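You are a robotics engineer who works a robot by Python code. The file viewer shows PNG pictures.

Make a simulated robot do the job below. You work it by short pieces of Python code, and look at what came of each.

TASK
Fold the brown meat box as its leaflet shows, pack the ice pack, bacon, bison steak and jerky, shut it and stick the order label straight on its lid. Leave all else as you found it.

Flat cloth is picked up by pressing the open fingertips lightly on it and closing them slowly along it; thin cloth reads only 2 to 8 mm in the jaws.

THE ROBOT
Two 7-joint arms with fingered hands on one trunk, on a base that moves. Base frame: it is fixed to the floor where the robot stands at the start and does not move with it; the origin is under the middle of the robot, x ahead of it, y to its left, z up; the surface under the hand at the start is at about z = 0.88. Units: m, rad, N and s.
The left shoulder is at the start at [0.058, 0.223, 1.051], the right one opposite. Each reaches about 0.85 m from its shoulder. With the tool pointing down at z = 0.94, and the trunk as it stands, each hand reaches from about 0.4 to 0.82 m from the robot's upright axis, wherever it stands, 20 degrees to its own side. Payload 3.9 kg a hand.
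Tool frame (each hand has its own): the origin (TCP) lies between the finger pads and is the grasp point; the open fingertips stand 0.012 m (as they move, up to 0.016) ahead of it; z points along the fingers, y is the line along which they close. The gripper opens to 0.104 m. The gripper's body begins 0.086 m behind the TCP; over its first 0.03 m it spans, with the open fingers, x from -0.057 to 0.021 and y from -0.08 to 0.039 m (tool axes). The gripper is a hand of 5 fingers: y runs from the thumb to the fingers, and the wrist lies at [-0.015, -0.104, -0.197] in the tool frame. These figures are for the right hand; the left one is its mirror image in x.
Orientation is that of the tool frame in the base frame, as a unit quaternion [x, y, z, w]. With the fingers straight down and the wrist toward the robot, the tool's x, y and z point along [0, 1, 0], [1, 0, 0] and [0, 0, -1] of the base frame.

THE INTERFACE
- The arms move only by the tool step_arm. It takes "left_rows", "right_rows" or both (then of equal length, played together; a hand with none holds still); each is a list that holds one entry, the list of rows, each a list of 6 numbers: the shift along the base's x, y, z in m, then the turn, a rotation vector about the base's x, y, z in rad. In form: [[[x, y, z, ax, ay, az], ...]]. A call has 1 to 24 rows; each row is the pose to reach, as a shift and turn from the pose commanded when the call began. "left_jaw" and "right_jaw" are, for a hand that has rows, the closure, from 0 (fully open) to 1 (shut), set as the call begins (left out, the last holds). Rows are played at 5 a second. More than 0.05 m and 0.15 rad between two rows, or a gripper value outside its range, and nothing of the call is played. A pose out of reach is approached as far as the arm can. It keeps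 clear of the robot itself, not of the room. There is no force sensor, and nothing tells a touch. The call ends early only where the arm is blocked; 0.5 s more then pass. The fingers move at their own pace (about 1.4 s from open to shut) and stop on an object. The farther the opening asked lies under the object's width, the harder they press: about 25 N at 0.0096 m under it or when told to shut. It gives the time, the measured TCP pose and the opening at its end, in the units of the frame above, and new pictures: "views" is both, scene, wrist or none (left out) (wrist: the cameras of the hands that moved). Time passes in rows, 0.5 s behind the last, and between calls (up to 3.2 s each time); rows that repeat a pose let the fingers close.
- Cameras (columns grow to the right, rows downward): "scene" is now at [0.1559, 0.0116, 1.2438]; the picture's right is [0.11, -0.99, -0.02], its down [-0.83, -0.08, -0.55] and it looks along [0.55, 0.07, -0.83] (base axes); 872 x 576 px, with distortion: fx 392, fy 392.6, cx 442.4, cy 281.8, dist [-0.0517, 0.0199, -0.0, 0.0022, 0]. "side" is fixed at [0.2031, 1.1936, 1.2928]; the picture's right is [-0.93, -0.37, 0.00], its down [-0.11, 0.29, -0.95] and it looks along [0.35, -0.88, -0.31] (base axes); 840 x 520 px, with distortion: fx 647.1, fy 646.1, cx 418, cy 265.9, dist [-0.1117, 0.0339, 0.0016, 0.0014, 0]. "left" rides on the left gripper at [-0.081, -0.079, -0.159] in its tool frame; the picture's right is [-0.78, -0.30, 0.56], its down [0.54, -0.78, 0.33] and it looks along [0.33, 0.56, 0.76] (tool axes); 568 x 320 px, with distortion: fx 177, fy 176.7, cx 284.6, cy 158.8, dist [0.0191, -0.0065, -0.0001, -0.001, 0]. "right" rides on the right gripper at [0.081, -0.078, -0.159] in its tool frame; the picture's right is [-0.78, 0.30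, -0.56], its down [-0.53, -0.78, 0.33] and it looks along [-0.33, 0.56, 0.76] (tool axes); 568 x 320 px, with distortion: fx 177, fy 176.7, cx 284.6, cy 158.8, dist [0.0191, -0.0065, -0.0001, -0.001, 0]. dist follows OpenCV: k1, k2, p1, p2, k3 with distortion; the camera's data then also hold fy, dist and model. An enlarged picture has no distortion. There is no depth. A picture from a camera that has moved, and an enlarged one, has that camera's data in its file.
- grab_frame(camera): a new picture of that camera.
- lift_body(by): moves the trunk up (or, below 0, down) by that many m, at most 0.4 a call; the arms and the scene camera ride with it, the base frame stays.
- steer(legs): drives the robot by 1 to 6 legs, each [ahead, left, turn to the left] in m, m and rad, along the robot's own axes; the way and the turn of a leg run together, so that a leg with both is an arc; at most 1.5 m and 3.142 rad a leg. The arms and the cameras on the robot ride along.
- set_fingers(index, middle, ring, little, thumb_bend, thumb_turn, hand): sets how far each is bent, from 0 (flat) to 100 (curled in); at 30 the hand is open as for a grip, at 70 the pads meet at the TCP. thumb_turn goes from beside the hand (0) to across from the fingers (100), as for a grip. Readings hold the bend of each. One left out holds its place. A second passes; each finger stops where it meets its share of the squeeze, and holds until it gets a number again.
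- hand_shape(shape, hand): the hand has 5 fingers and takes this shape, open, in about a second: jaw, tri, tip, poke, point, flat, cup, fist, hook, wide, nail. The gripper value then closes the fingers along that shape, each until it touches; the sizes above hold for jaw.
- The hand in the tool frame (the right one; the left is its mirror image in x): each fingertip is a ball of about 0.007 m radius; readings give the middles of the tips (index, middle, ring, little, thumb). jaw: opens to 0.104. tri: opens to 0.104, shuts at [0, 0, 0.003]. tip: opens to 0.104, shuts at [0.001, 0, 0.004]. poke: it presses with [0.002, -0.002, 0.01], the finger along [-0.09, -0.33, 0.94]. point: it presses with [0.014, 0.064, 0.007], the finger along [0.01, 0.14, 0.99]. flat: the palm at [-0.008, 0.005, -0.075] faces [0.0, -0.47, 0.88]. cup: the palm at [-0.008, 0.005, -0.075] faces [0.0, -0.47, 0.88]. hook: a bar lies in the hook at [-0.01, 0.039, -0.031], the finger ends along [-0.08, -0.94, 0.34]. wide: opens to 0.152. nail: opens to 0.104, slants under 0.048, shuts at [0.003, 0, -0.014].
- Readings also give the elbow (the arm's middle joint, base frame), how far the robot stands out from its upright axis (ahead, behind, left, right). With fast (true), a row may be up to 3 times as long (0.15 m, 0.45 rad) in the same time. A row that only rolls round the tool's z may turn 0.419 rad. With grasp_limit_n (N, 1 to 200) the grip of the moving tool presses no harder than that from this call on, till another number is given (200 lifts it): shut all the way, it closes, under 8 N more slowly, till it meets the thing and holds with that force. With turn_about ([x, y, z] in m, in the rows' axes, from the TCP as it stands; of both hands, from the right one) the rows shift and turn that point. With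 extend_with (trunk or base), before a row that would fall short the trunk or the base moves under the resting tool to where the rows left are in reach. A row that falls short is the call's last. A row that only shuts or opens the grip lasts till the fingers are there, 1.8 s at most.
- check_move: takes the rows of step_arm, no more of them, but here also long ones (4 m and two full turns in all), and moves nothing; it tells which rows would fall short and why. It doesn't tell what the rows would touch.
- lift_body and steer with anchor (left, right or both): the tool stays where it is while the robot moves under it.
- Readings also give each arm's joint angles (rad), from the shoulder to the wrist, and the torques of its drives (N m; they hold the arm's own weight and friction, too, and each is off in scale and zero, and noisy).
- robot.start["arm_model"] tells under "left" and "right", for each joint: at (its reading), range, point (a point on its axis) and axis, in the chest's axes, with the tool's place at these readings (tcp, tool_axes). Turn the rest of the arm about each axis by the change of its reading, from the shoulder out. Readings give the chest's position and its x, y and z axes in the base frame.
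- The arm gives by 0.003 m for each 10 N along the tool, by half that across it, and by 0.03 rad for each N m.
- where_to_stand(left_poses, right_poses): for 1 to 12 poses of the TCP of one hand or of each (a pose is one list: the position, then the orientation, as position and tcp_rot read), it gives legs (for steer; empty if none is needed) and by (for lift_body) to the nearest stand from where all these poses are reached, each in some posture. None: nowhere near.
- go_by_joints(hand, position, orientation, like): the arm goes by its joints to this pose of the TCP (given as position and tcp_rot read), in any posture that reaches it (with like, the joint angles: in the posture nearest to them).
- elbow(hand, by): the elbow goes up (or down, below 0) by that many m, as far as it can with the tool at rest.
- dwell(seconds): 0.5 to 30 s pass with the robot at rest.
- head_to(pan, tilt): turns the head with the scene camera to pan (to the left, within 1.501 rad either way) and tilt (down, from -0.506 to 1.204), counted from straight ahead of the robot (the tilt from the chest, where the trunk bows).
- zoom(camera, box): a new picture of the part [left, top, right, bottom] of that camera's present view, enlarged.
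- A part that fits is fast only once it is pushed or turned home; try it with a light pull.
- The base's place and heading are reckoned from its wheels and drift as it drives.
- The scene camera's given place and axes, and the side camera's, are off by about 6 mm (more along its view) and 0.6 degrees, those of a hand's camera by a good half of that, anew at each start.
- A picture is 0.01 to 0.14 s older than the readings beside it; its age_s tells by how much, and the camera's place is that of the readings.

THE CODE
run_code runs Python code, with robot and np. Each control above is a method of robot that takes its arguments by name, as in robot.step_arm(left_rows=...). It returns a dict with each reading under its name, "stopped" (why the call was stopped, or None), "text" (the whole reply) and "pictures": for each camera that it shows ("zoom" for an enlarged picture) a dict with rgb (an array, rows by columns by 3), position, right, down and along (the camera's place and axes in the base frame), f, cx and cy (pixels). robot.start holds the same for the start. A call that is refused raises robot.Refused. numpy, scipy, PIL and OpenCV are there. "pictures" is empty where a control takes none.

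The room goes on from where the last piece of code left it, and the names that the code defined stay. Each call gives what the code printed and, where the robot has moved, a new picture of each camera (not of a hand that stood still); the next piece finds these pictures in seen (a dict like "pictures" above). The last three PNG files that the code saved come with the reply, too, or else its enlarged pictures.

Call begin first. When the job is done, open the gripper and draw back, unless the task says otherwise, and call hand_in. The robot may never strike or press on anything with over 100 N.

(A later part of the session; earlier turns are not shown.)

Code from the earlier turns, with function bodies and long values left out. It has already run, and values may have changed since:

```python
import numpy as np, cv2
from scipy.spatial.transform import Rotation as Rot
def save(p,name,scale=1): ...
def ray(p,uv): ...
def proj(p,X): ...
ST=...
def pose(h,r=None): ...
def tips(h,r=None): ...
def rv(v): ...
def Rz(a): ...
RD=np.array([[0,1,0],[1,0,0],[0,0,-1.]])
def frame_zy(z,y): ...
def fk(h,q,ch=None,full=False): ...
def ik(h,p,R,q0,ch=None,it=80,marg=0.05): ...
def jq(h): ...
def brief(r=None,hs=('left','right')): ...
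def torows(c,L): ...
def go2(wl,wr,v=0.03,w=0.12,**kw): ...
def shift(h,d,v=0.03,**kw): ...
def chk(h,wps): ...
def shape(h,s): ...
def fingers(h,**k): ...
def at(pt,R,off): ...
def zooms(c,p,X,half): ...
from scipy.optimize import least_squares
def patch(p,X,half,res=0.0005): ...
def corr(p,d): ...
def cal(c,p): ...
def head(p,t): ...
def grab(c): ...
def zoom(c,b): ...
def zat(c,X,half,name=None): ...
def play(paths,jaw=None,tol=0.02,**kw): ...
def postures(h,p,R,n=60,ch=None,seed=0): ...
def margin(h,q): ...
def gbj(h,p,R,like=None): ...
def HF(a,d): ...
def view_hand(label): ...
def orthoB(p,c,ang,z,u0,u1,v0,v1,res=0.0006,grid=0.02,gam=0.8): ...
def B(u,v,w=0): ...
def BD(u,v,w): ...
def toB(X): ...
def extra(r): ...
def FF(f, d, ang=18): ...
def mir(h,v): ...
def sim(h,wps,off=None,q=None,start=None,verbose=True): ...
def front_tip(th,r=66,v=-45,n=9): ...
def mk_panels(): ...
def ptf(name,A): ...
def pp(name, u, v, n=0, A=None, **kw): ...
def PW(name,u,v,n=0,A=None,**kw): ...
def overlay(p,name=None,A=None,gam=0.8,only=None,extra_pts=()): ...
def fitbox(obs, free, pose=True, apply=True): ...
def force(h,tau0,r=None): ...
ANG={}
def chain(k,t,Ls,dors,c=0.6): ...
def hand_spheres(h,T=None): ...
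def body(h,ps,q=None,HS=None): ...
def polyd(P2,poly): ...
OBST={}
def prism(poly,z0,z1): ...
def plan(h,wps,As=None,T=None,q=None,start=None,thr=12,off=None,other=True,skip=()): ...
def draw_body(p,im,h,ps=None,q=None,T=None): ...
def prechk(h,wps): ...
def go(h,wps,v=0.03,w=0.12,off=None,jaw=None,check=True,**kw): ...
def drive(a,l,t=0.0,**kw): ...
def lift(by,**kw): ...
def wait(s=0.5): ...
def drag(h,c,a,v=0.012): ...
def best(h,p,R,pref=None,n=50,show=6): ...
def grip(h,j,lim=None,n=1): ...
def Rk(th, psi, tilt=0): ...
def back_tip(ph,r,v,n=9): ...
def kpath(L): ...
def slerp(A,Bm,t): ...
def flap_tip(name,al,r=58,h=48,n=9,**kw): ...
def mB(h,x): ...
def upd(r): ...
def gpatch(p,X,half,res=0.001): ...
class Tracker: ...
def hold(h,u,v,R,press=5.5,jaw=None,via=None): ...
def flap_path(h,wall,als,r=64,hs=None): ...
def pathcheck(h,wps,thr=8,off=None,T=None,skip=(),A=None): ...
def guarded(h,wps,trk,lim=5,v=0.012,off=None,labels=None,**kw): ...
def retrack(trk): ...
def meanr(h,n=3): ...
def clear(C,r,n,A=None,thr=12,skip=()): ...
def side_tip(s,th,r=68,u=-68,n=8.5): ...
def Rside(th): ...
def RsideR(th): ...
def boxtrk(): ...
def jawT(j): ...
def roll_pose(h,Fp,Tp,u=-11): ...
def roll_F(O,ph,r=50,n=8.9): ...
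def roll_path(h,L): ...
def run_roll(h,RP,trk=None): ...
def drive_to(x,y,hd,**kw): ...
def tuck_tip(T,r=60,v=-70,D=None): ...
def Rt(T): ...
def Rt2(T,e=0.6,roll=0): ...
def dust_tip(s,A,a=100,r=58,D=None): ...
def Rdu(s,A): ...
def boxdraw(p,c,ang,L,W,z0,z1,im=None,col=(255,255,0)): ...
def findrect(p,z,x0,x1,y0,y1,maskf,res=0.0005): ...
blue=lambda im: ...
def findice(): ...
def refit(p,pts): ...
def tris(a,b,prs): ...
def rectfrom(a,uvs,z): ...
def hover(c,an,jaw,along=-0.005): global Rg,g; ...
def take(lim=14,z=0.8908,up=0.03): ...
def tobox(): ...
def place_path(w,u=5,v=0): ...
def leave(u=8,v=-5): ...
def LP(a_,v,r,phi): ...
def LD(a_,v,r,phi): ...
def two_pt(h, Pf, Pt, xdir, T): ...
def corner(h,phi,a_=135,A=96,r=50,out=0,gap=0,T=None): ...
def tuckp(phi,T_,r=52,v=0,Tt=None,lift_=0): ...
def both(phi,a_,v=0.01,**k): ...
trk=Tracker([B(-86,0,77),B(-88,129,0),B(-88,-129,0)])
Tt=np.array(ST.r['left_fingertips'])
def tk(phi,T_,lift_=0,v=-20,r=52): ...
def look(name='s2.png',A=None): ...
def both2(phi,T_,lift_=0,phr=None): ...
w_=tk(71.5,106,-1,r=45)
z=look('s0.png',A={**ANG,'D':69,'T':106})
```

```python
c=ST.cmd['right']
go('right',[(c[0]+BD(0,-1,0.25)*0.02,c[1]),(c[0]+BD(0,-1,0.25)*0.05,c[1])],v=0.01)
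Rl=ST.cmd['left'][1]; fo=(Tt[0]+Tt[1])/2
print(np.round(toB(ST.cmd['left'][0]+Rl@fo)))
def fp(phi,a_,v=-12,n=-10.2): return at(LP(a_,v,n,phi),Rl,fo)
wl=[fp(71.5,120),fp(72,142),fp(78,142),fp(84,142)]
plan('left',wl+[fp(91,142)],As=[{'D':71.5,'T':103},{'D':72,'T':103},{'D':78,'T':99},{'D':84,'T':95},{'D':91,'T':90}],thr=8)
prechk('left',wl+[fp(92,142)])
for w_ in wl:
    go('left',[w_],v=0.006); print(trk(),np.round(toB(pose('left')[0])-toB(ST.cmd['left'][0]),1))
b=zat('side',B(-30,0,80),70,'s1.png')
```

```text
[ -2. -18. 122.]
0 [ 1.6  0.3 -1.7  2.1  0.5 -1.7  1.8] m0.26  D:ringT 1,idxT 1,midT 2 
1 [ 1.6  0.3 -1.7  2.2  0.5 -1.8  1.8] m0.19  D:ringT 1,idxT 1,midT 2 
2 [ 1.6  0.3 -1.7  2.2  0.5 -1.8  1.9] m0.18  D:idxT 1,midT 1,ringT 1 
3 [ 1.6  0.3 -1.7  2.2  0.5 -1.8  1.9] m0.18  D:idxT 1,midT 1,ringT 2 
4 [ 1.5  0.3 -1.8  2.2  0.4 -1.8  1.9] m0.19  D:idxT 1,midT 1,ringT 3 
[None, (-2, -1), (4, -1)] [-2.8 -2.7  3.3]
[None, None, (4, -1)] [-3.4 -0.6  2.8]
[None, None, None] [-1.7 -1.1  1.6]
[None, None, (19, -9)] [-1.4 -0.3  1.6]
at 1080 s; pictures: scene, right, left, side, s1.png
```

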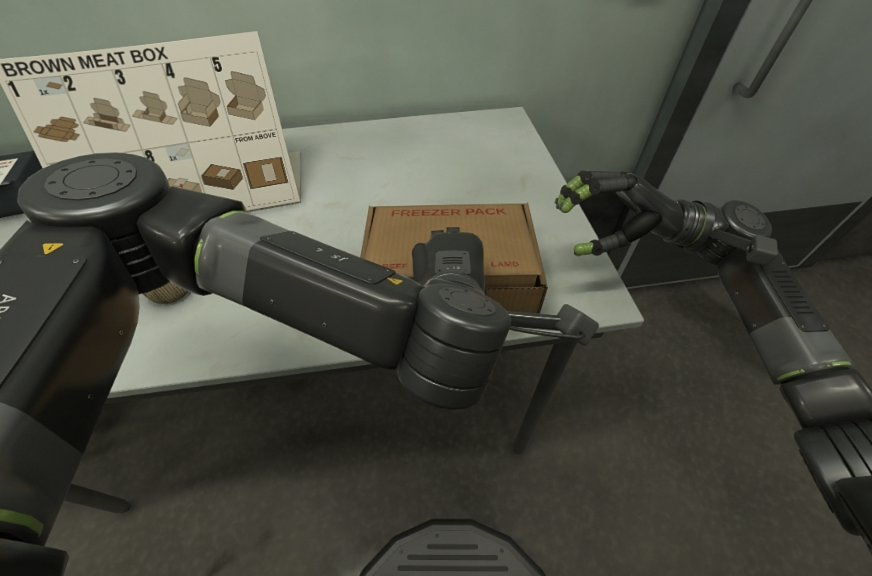

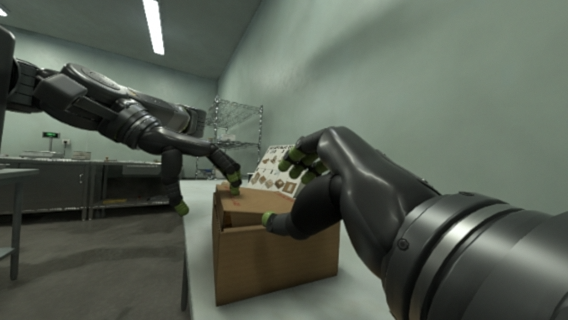

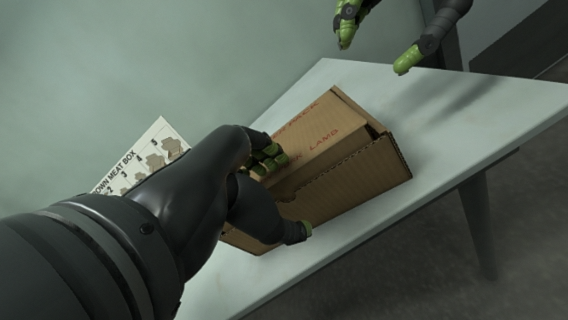

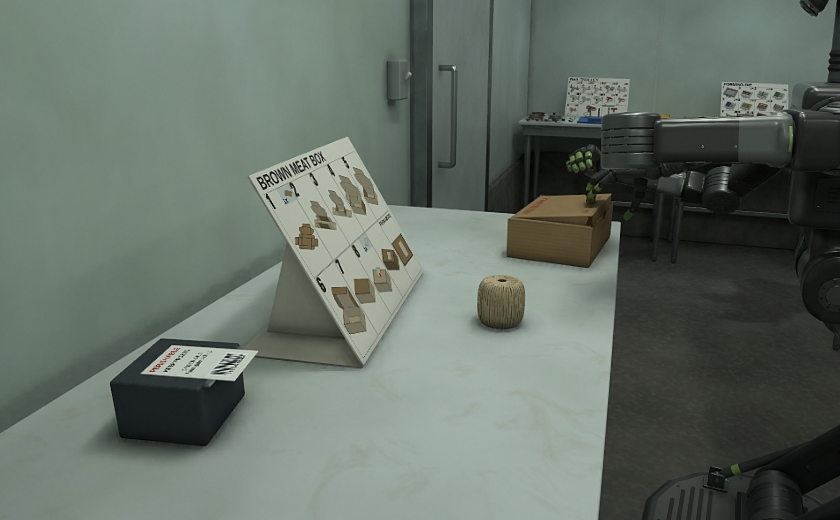

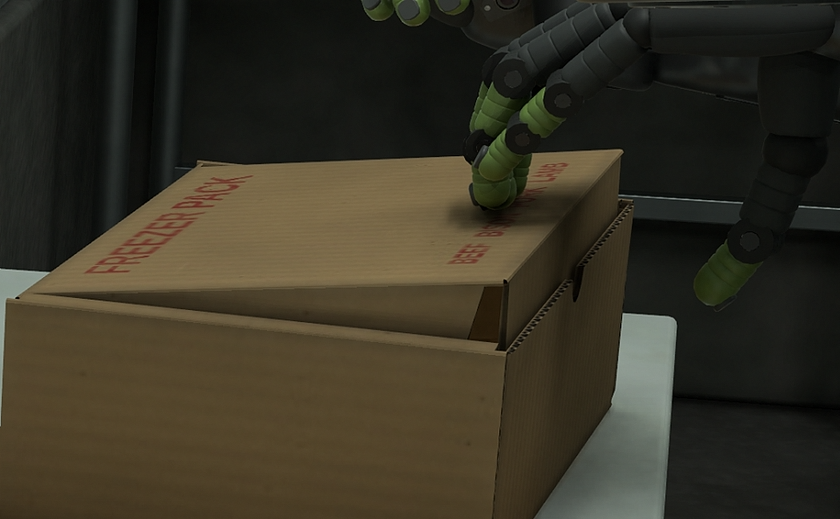

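```python
brief()
print(np.round(toB(tips('left')),0)[[0,1,2,4]], np.round(toB(ST.cmd['left'][0]+Rl@fo),1))
for f in (88,91,93):
    go('left',[fp(f,142)],v=0.004)
    e=toB(pose('left')[0])-toB(ST.cmd['left'][0]); print(f,np.round(e,1),np.round(toB(tips('left'))[[0,1,2],2],1))
    if e[2]>6: break
b=zat('side',B(-30,0,80),70,'s1.png')
```

```text
left p [ 0.3076 -0.218   0.9804] err mm [-1.4 -0.2  1.6] deg [ 0.1 -0.2  0.1] open 0.0688 q [ 1.55  0.26 -1.72  2.21  0.47 -1.84  1.87] elb [0.25 0.09 1.16]
right p [ 0.3654 -0.374   1.0194] err mm [0.4 0.3 2. ] deg [ 0.3 -0.  -0.1] open 0.0482 q [ 0.64  0.61 -0.36  1.27  2.44 -1.33 -0.94] elb [ 0.05 -0.59  0.97]
[[ -54.  -21.  110.]
 [ -53.   -4.  109.]
 [ -54.   13.  113.]
 [-131.  -14.   80.]] [-51.9 -12.  107.1]
88 [-2.6 -0.5  1.1] [ 99.3 100.4 103. ]
91 [-3.4 -0.2  1.2] [92.  91.2 95.7]
93 [-3.   0.8  0.4] [86.2 85.9 89.9]
at 1082 s; pictures: scene, left, side, s1.png
```

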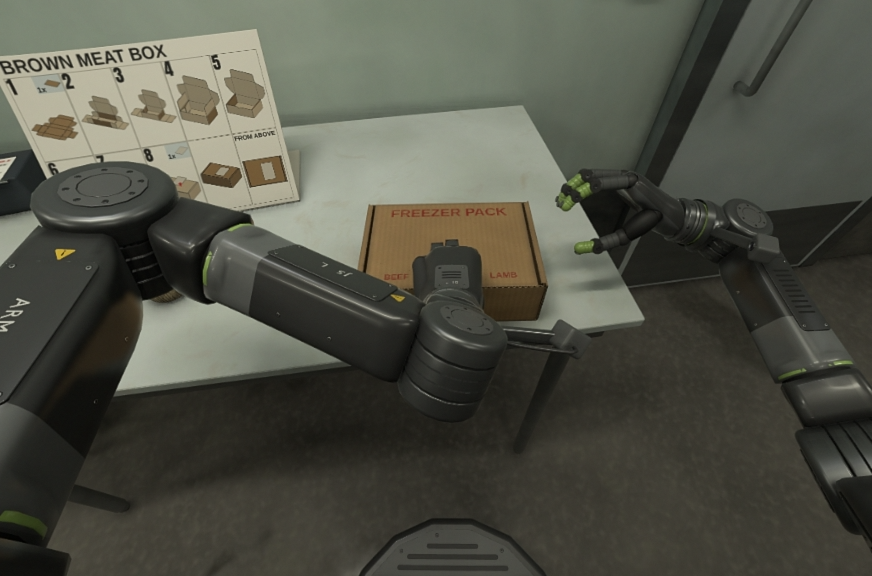

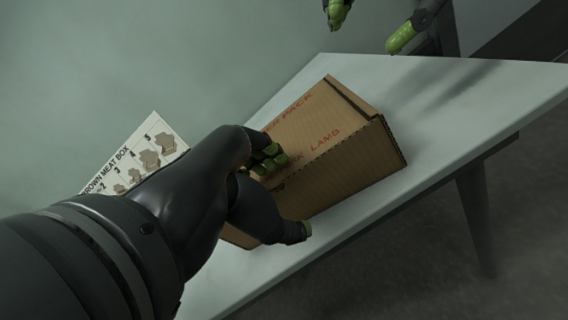

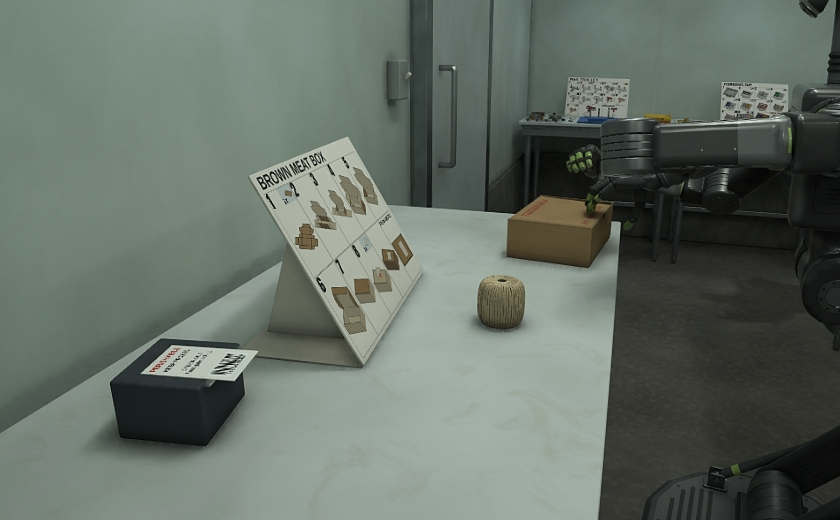

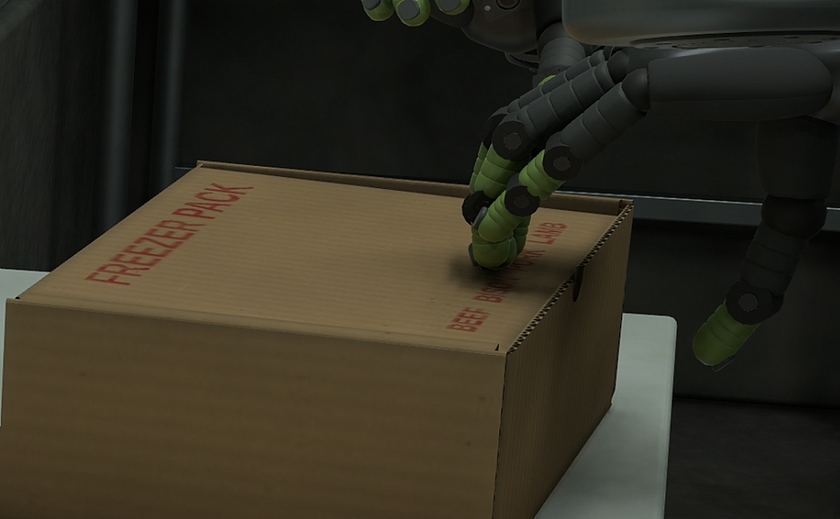

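```python
wait(1.5)
shift('left',[0,0,0.02],v=0.004)
shift('left',[0.01,0,0.05],v=0.015)
b=zat('side',B(-30,0,80),70,'s0.png')
wait(8)
b2=zat('side',B(-30,0,80),70,'s1.png')
```

```text
at 1094 s; pictures: scene, left, side, s0.png, s1.png
```

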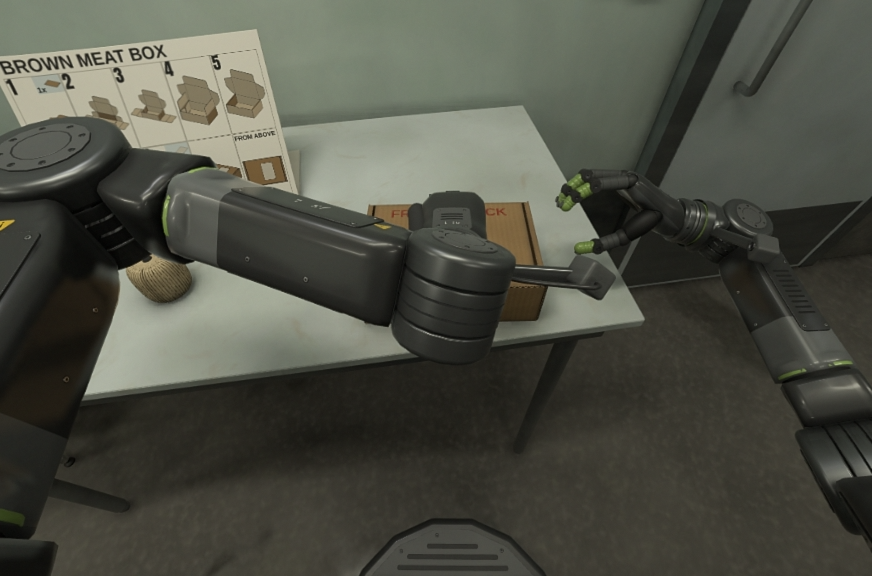

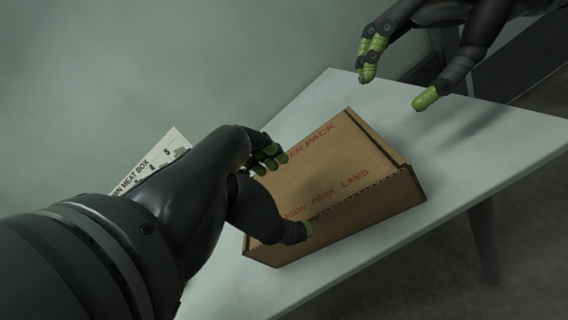

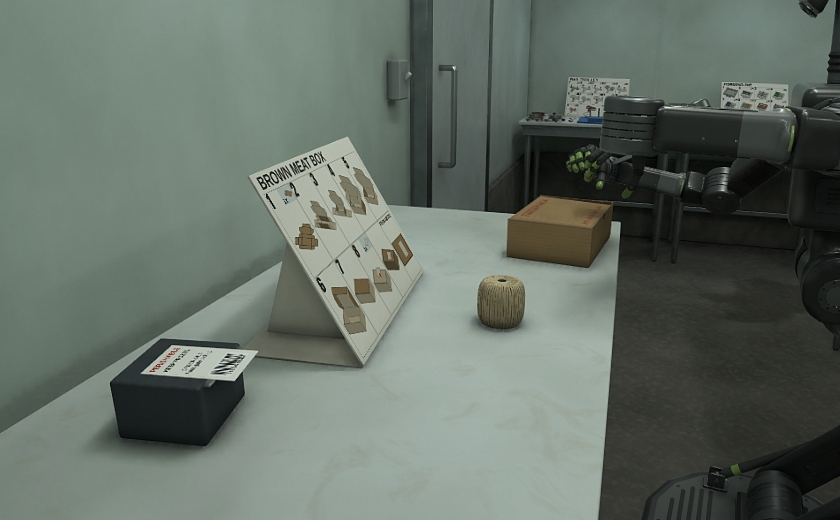

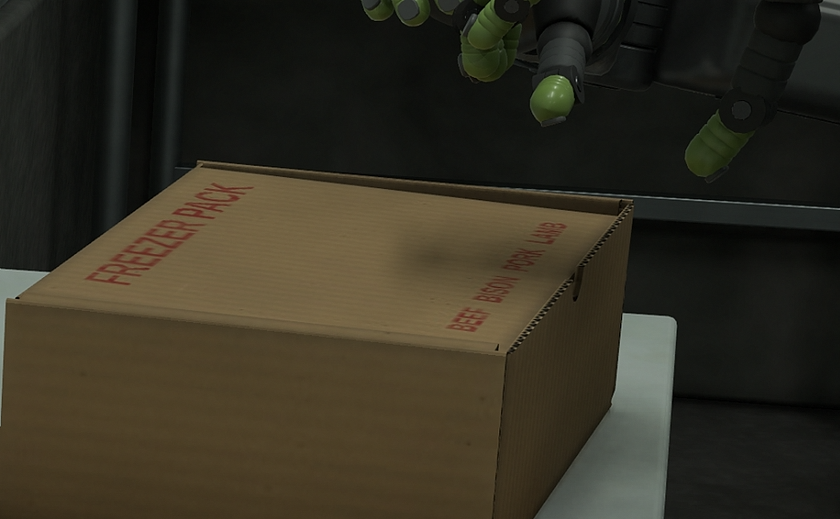

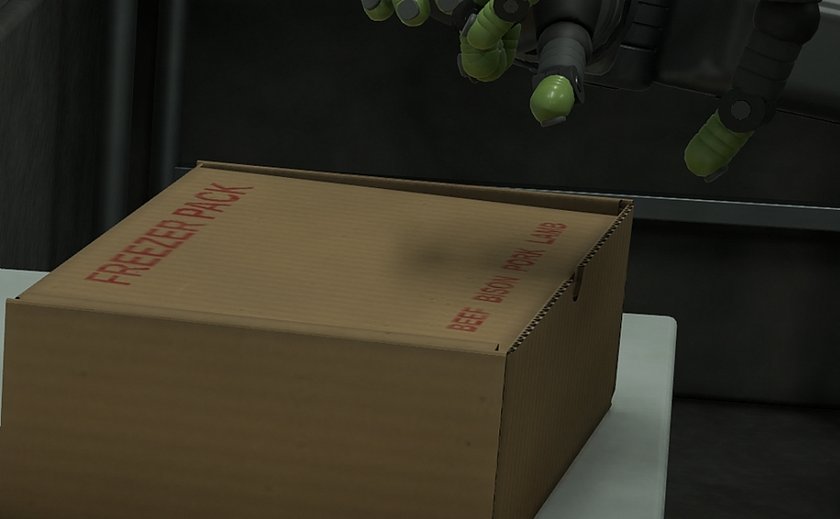

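```python
ANG.update(D=92.5,T=88,Dl=90,Dr=90)
RL2=Rz(-85)@RD
wl=[(B(-60,90,190),slerp(ST.cmd['left'][1],RL2,0.45)),(np.array([0.31,0.10,1.08]),RL2)]
Rr2=Rz(75)@RD
wr=[(B(-70,-230,180),slerp(ST.cmd['right'][1],Rr2,0.5)),(np.array([0.19,-0.52,1.10]),Rr2)]
plan('left',wl); plan('right',wr)
go('left',wl); go('right',wr)
a=zat('scene',B(0,0,60),130,'s0.png')
p=head(0.45,0.7)
z=zat('scene',[0.65,0.15,0.95],85,'s1.png')
```

```text
0 [ 1.8  0.9 -1.5  2.2  1.1 -1.   0.8] m0.23   
1 [ 1.8  1.3 -1.5  1.8  2.2 -1.4 -0.9] m0.34   
0 [ 0.9  0.9 -0.5  1.6  2.2 -1.4 -0.7] m0.47   
1 [ 0.9  1.4 -0.4  2.   2.1 -1.6 -0.7] m0.39
at 1102 s; pictures: scene, right, left, side, s0.png, s1.png
```

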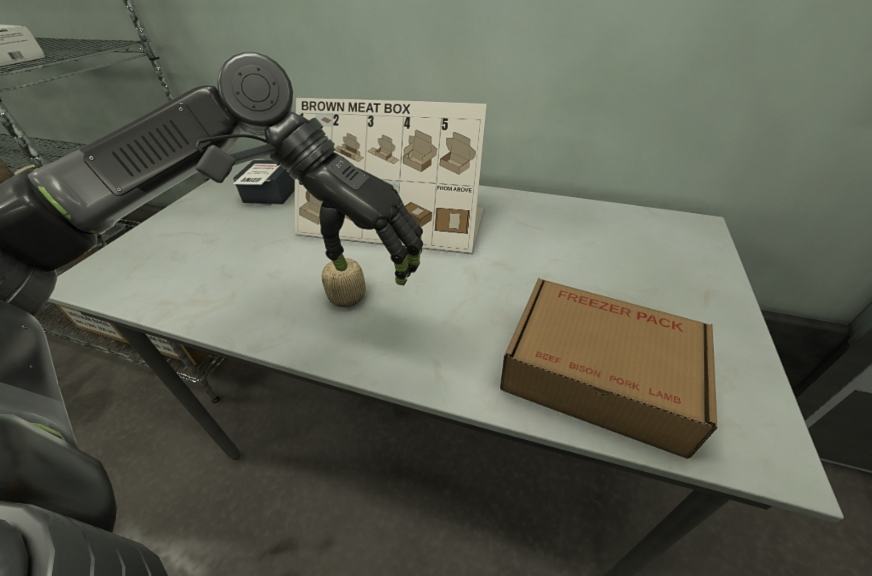

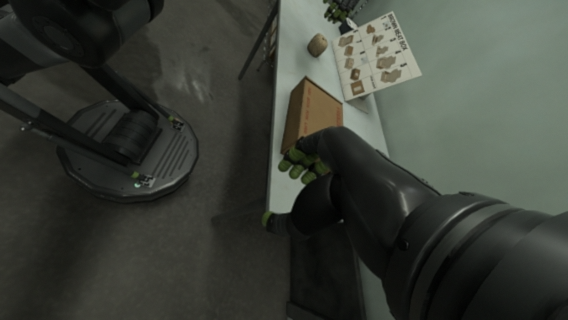

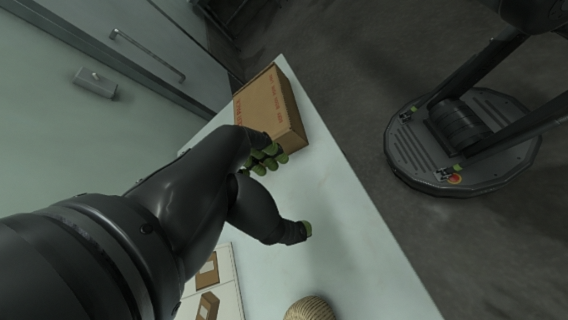

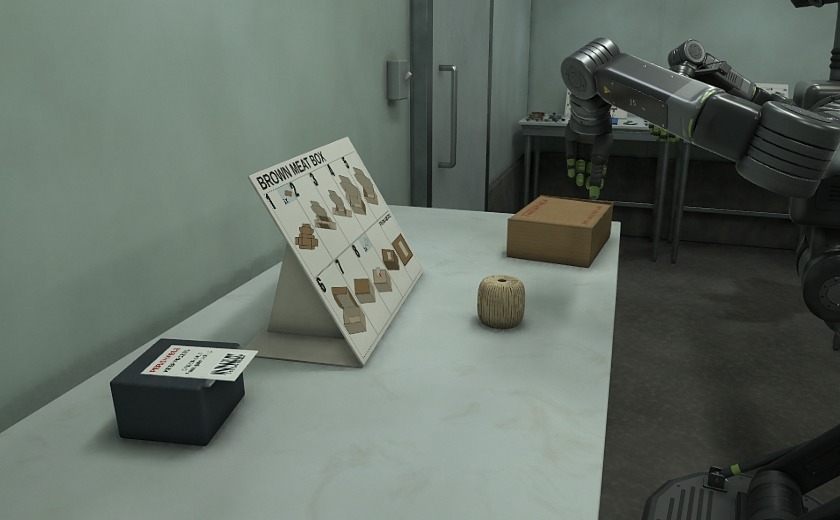

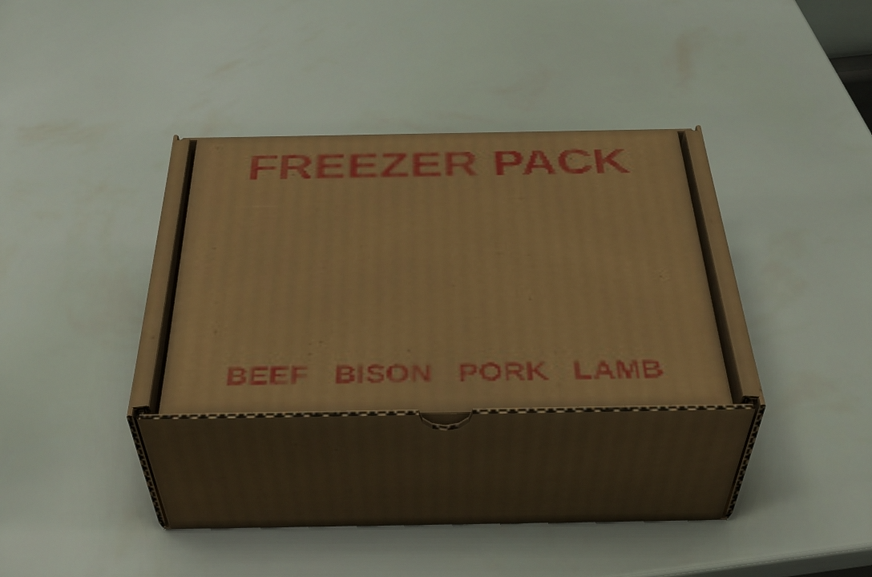

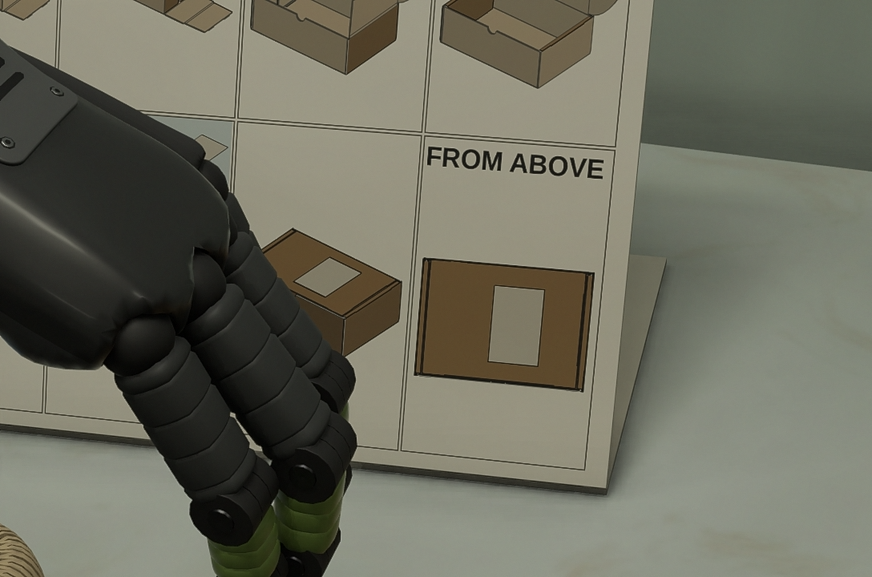

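```python
Hm=cv2.getPerspectiveTransform(np.float32([(423,258),(594,273),(583,391),(415,375)]),np.float32([(88,130.4),(88,-130.4),(-88,-130.4),(-88,130.4)]))
Lc=cv2.perspectiveTransform(np.float32([[(494,285),(544,290),(538,366),(488,362)]]),Hm)[0]; print(np.round(Lc,1),Lc.mean(0))
shift('left',[-0.04,0.05,0.02])
drive_to(-0.07,0.40,0.0)
p=head(-0.15,0.7)
z=zat('scene',[0.63,0.13,0.94],70,'s0.png')
p=head(0.3,0.7)
a=zat('scene',[0.70,0.66,0.94],55,'s1.png'); b=zat('side',[0.70,0.66,0.94],90,'s2.png')
```

```text
[[ 57.5  18.9]
 [ 56.7 -57.5]
 [-56.8 -58.3]
 [-57.9  18.8]] [ -0.1295 -19.5232]
drive None [-0.068, 0.4059, -0.01] []
at 1110 s; pictures: scene, right, left, side, s0.png, s1.png, s2.png
```

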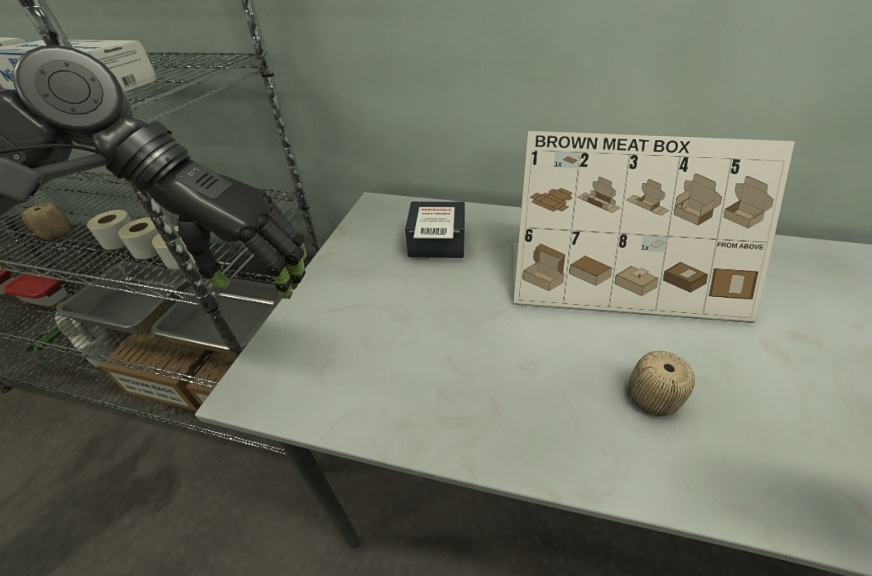

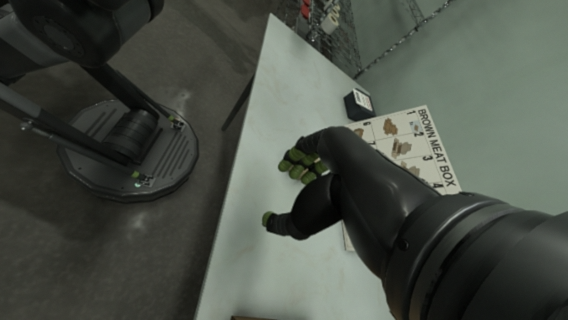

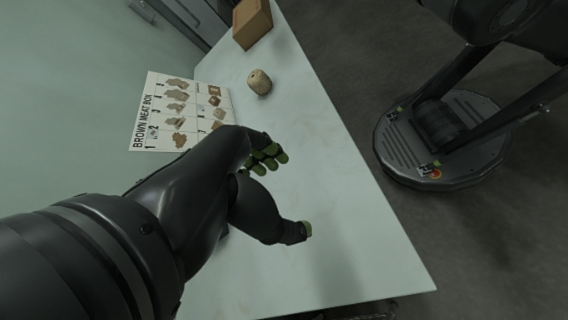

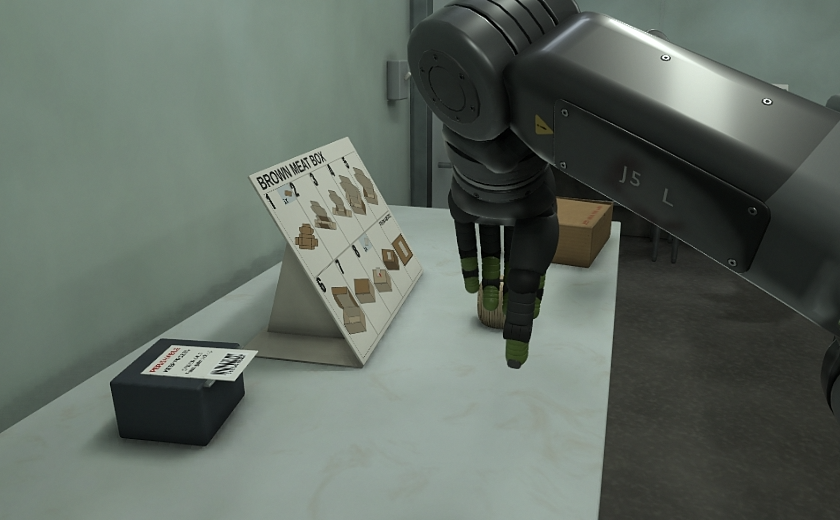

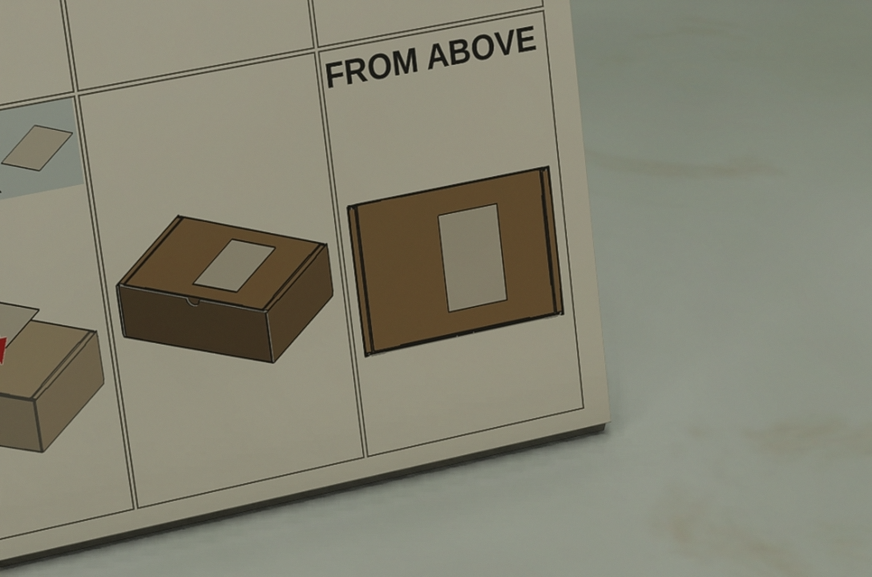

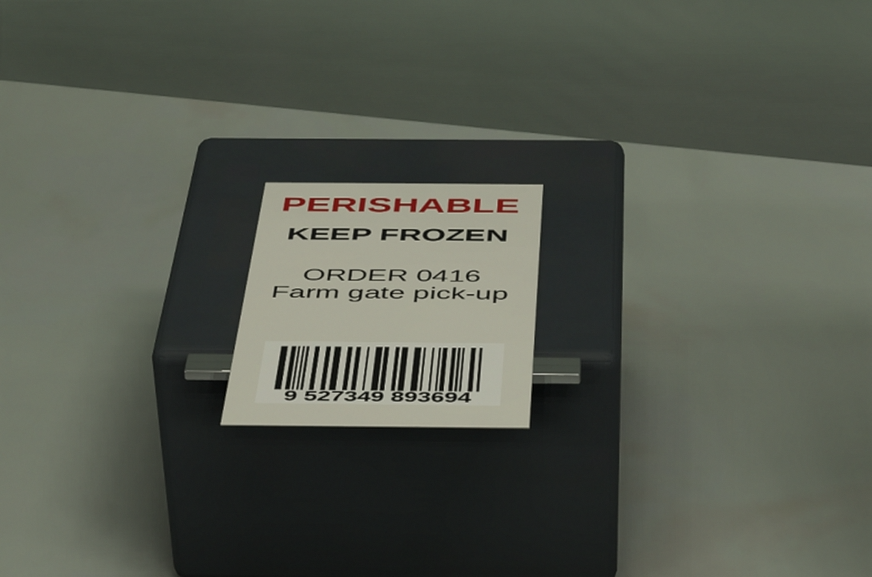

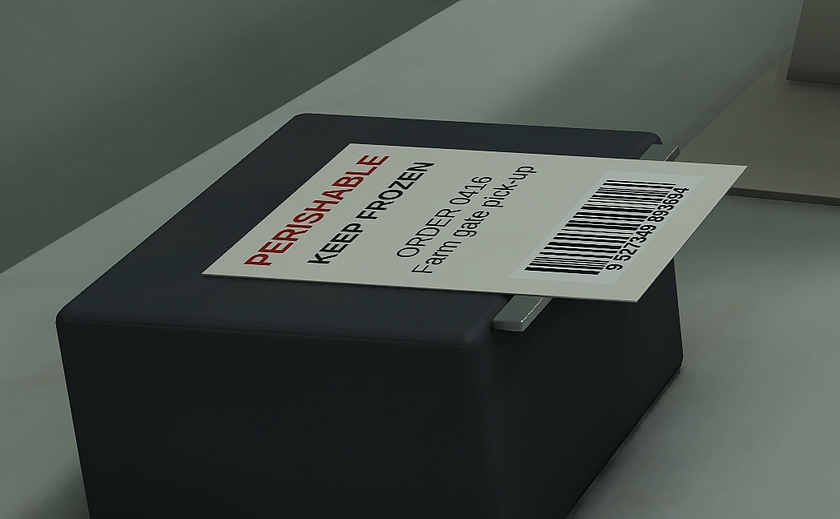

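```python
Hm=cv2.getPerspectiveTransform(np.float32([(347,206),(549,166),(563,314),(365,357)]),np.float32([(88,130.4),(88,-130.4),(-88,-130.4),(-88,130.4)]))
Lc=cv2.perspectiveTransform(np.float32([[(438,215),(497,204),(507,299),(448,312)]]),Hm)[0]; print(np.round(Lc,1).tolist(),Lc.mean(0))
ua=[(265,183),(543,185),(529,428),(221,425)]; ub=[(202,273),(352,143),(747,167),(638,301)]
LQ=tris(a,b,list(zip(ua,ub)))
print('bar/body'); tris(a,b,[((185,370),(523,320)),((580,374),(679,149)),((155,357),(478,345))])
LL,LW=0.1143,0.0762
LM=np.array([[LL/2,LW/2,0],[LL/2,-LW/2,0],[-LL/2,-LW/2,0],[-LL/2,LW/2,0]])
def labfit(obs,c0,R0=np.eye(3),flat=False):
    def f(x):
        R=(rv([0,0,x[5]]) if flat else rv(x[3:]))@R0; out=[]
        for p,uvs in obs:
            for m,uv in zip(LM,uvs):
                if uv is None: continue
                o,d=ray(p,uv); w=x[:3]+R@m-o; out.append((w-d*(w@d))*1000)
        return np.concatenate(out)
    s=least_squares(f,np.r_[c0,0,0,0]); R=(rv([0,0,s.x[5]]) if flat else rv(s.x[3:]))@R0
    print('label',np.round(s.x[:3],4),'ypr',np.round(Rot.from_matrix(R).as_euler('ZYX',degrees=True),1),'res',np.round(np.linalg.norm(s.fun.reshape(-1,3),axis=1),1)); return s.x[:3],R
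labfit([(a,ua)],LQ.mean(0)); labfit([(a,ua)],LQ.mean(0),flat=True); labfit([(b,ub)],LQ.mean(0)); labfit([(b,ub)],LQ.mean(0),flat=True)
```

```text
[[57.400001525878906, 18.200000762939453], [56.29999923706055, -58.400001525878906], [-56.099998474121094, -58.900001525878906], [-56.599998474121094, 18.899999618530273]] [  0.2627 -20.0428]
[0.7194 0.7158 0.9572] 0.0024  scene only [0.7149 0.7146]
[0.7382 0.6422 0.9569] 0.0023  scene only [0.7339 0.6413]
[0.6298 0.6147 0.9556] 0.0025  scene only [0.6256 0.6139]
[0.6104 0.688  0.9561] 0.0026  scene only [0.6061 0.6869]
bar/body
[0.6308 0.7054 0.9558] 0.0026  scene only [0.6265 0.7042]
[0.6561 0.6091 0.9545] 0.0019  scene only [0.6528 0.6085]
[0.6361 0.7158 0.9539] 0.0021  scene only [0.6325 0.7148]
label [0.6748 0.6658 0.9533] ypr [14.3 -0.1 -0. ] res [0.1 0.1 0.1 0.1]
label [0.674  0.6655 0.9539] ypr [14.3  0.   0. ] res [0.1 0.  0.1 0.2]
label [0.6848 0.6553 0.9522] ypr [14.  -0.4 -0.1] res [0.2 0.2 0.2 0.2]
label [0.6836 0.6567 0.953 ] ypr [13.8  0.   0. ] res [0.2 0.4 0.5 0.5]
at 1110 s; pictures: none, as the robot has not moved
```

```python
LAB=np.array([0.674,0.6655,0.9537]); LA=14.3
ex=Rz(LA)@np.array([1,0,0.]); ey=Rz(LA)@np.array([0,1,0.])
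c_=LAB+0.034*ex
OBST['disp']=prism([(c_+sx*0.059*ex+sy*0.058*ey)[:2] for sx,sy in [(1,1),(1,-1),(-1,-1),(-1,1)]],0.87,0.953)
def Rpin(yaw,pitch,up):
    z=Rz(yaw)@np.array([np.cos(np.radians(pitch)),0,-np.sin(np.radians(pitch))])
    return frame_zy(z,[0,0,-1 if up else 1])
Pp=LAB-0.046*ex
print('base',ST.r['robot x, y, heading'],'chest',ST.r['chest position'],np.round(jq('left'),2))
for up,pit in [(True,0),(False,30)]:
    R=Rpin(LA,pit,up); print('palm up' if up else 'palm down')
    qs=postures('left',Pp,R,n=40)
    qs=sorted(qs,key=lambda q:np.abs(q-jq('left')).sum())[:5]
    for q in qs: print('  ',np.round(q,1),'m%.2f'%margin('left',q),np.round(fk('left',q,full=True)[2][[3,5]],2).tolist(),clear(*body('left',(Pp,R),q,hand_spheres('left',np.array(jawT(0.7))*[-1,1,1])),thr=15,skip=('disp',)))
```

```text
base [-0.068, 0.4059, -0.01] chest [-0.0887, 0.406, 1.1855] [ 1.69  1.46 -1.3   1.83  2.21 -1.54 -0.93]
palm up
   [ 1.5  0.6 -1.8  1.4  0.5 -1.  -1.6] m0.78 [[0.23, 0.79, 1.15], [0.44, 0.59, 1.06]] 
   [ 1.3  0.6 -1.5  1.4  0.4 -1.1 -1.8] m0.92 [[0.22, 0.79, 1.1], [0.44, 0.59, 1.06]] 
   [ 1.8  0.5 -2.3  1.4  0.7 -0.8 -1.3] m0.31 [[0.25, 0.76, 1.22], [0.44, 0.59, 1.06]] 
   [ 1.8  0.4 -2.4  1.4  0.7 -0.8 -1.2] m0.13 [[0.25, 0.74, 1.24], [0.44, 0.59, 1.06]] 
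   [ 1.9  0.4 -2.5  1.4  0.7 -0.7 -1.1] m0.05 [[0.26, 0.73, 1.25], [0.44, 0.59, 1.06]] 
palm down
   [ 0.9  0.6 -1.2  1.4  2.4  1.  -1.3] m0.48 [[0.18, 0.8, 1.02], [0.41, 0.61, 0.96]] 
   [ 0.9  0.6 -1.1  1.4  2.3  1.  -1.4] m0.53 [[0.17, 0.79, 1.0], [0.41, 0.61, 0.96]] 
   [ 0.8  0.6 -1.   1.4  2.3  0.9 -1.4] m0.57 [[0.16, 0.78, 0.99], [0.41, 0.61, 0.96]] 
   [ 0.5 -0.   0.   1.4  2.1  0.3 -2.2] m0.35 [[0.11, 0.61, 0.9], [0.41, 0.61, 0.96]] table:fore -15
   [ 0.5 -0.1  0.1  1.4  2.1  0.2 -2.2] m0.32 [[0.11, 0.6, 0.9], [0.41, 0.61, 0.96]] table:fore -15
at 1110 s; pictures: none, as the robot has not moved
```

```python
Ru=Rpin(LA,0,True)
pre=np.array([0.50,0.62,1.06])
qg,e=ik('left',pre,Ru,np.array([1.4,0.7,-1.5,1.8,0.45,-1.1,-1.7])); print(np.round(qg,2),e)
q0=jq('left'); HS=hand_spheres('left'); Co,ro,no=body('right',pose('right'),jq('right'))
path=[]
for s in np.linspace(0,1,11)[1:]:
    q=q0+(qg-q0)*s; ps=fk('left',q); path.append(ps)
    print(np.round(ps[0],3),clear(*body('left',ps,q,HS),thr=40))
print(chk('left',path)[:250])
```

```text
[ 1.48  0.77 -1.49  2.03  0.57 -1.54 -1.63] 4.465056123199664e-06
[0.304 0.756 1.076] 
[0.327 0.759 1.055] 
[0.351 0.76  1.039] 
[0.376 0.757 1.029] 
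[0.402 0.749 1.024] 
[0.427 0.735 1.024] 
[0.451 0.716 1.028] 
[0.472 0.69  1.035] 
[0.489 0.657 1.046] 
[0.5  0.62 1.06] 
every row is in reach | left fingertips at the last pose, as now bent (base frame): [[0.504, 0.627, 1.018], [0.508, 0.61, 1.018], [0.508, 0.594, 1.016], [0.5, 0.575, 1.015], [0.505, 0.62, 1.102]]
at 1110 s; pictures: scene, side
```

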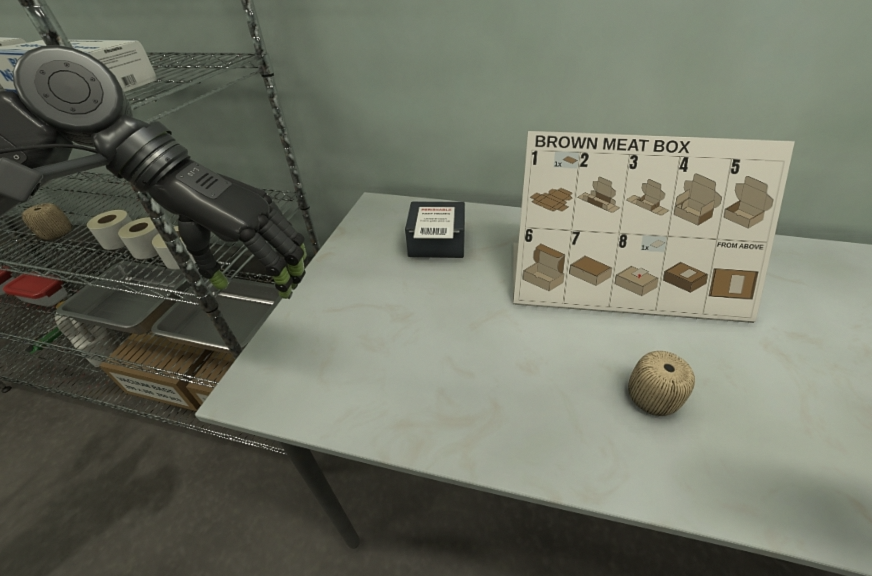

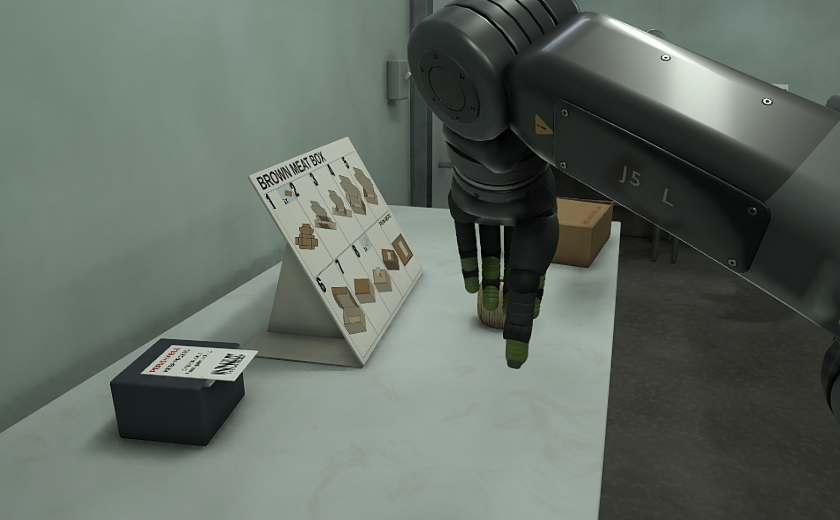

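```python
go('left',path,jaw=0.68,grasp_limit_n=10,v=0.03,w=0.12)
Pp=LAB-0.0485*ex
wl=[(Pp-0.06*ex+[0,0,0.02],Ru),(Pp-0.04*ex,Ru)]
plan('left',wl,thr=15)
go('left',wl,v=0.02); brief(hs=['left']); print(ST.r['left_fingertips'])
l=zat('left',LAB-0.02*ex,80); a=zat('scene',LAB-0.03*ex,60); b=zat('side',LAB-0.05*ex,100)
def drawlab(p,c,R,name,sc=1):
    im=overlay(p,only=['x']); uv=proj(p,c+LM@R.T); cv2.polylines(im,[np.round(uv*8).astype(np.int32)],True,(0,255,255),1,cv2.LINE_AA,3); save(im,name,sc)
drawlab(l,LAB,Rz(LA),'s0.png',1.6); drawlab(a,LAB,Rz(LA),'s1.png'); save(b,'s2.png')
```

```text
0 [ 1.5  0.7 -1.8  1.7  0.5 -1.2 -1.5] m0.56   
1 [ 1.5  0.7 -1.8  1.6  0.5 -1.1 -1.5] m0.78   
left p [0.5916 0.6431 0.9514] err mm [ 3.4 -0.5 -2.3] deg [0.1 0.  0.1] open 0.0337 q [ 1.45  0.65 -1.77  1.59  0.46 -1.13 -1.54] elb [0.22 0.81 1.14]
[[-0.006, 0.0243, 0.0041], [0.0113, 0.0243, 0.0039], [0.026, 0.0242, -0.0004], [0.0431, 0.0271, -0.0131], [-0.0013, -0.025, 0.003]]
at 1116 s; pictures: scene, left, side, s0.png, s1.png, s2.png
```

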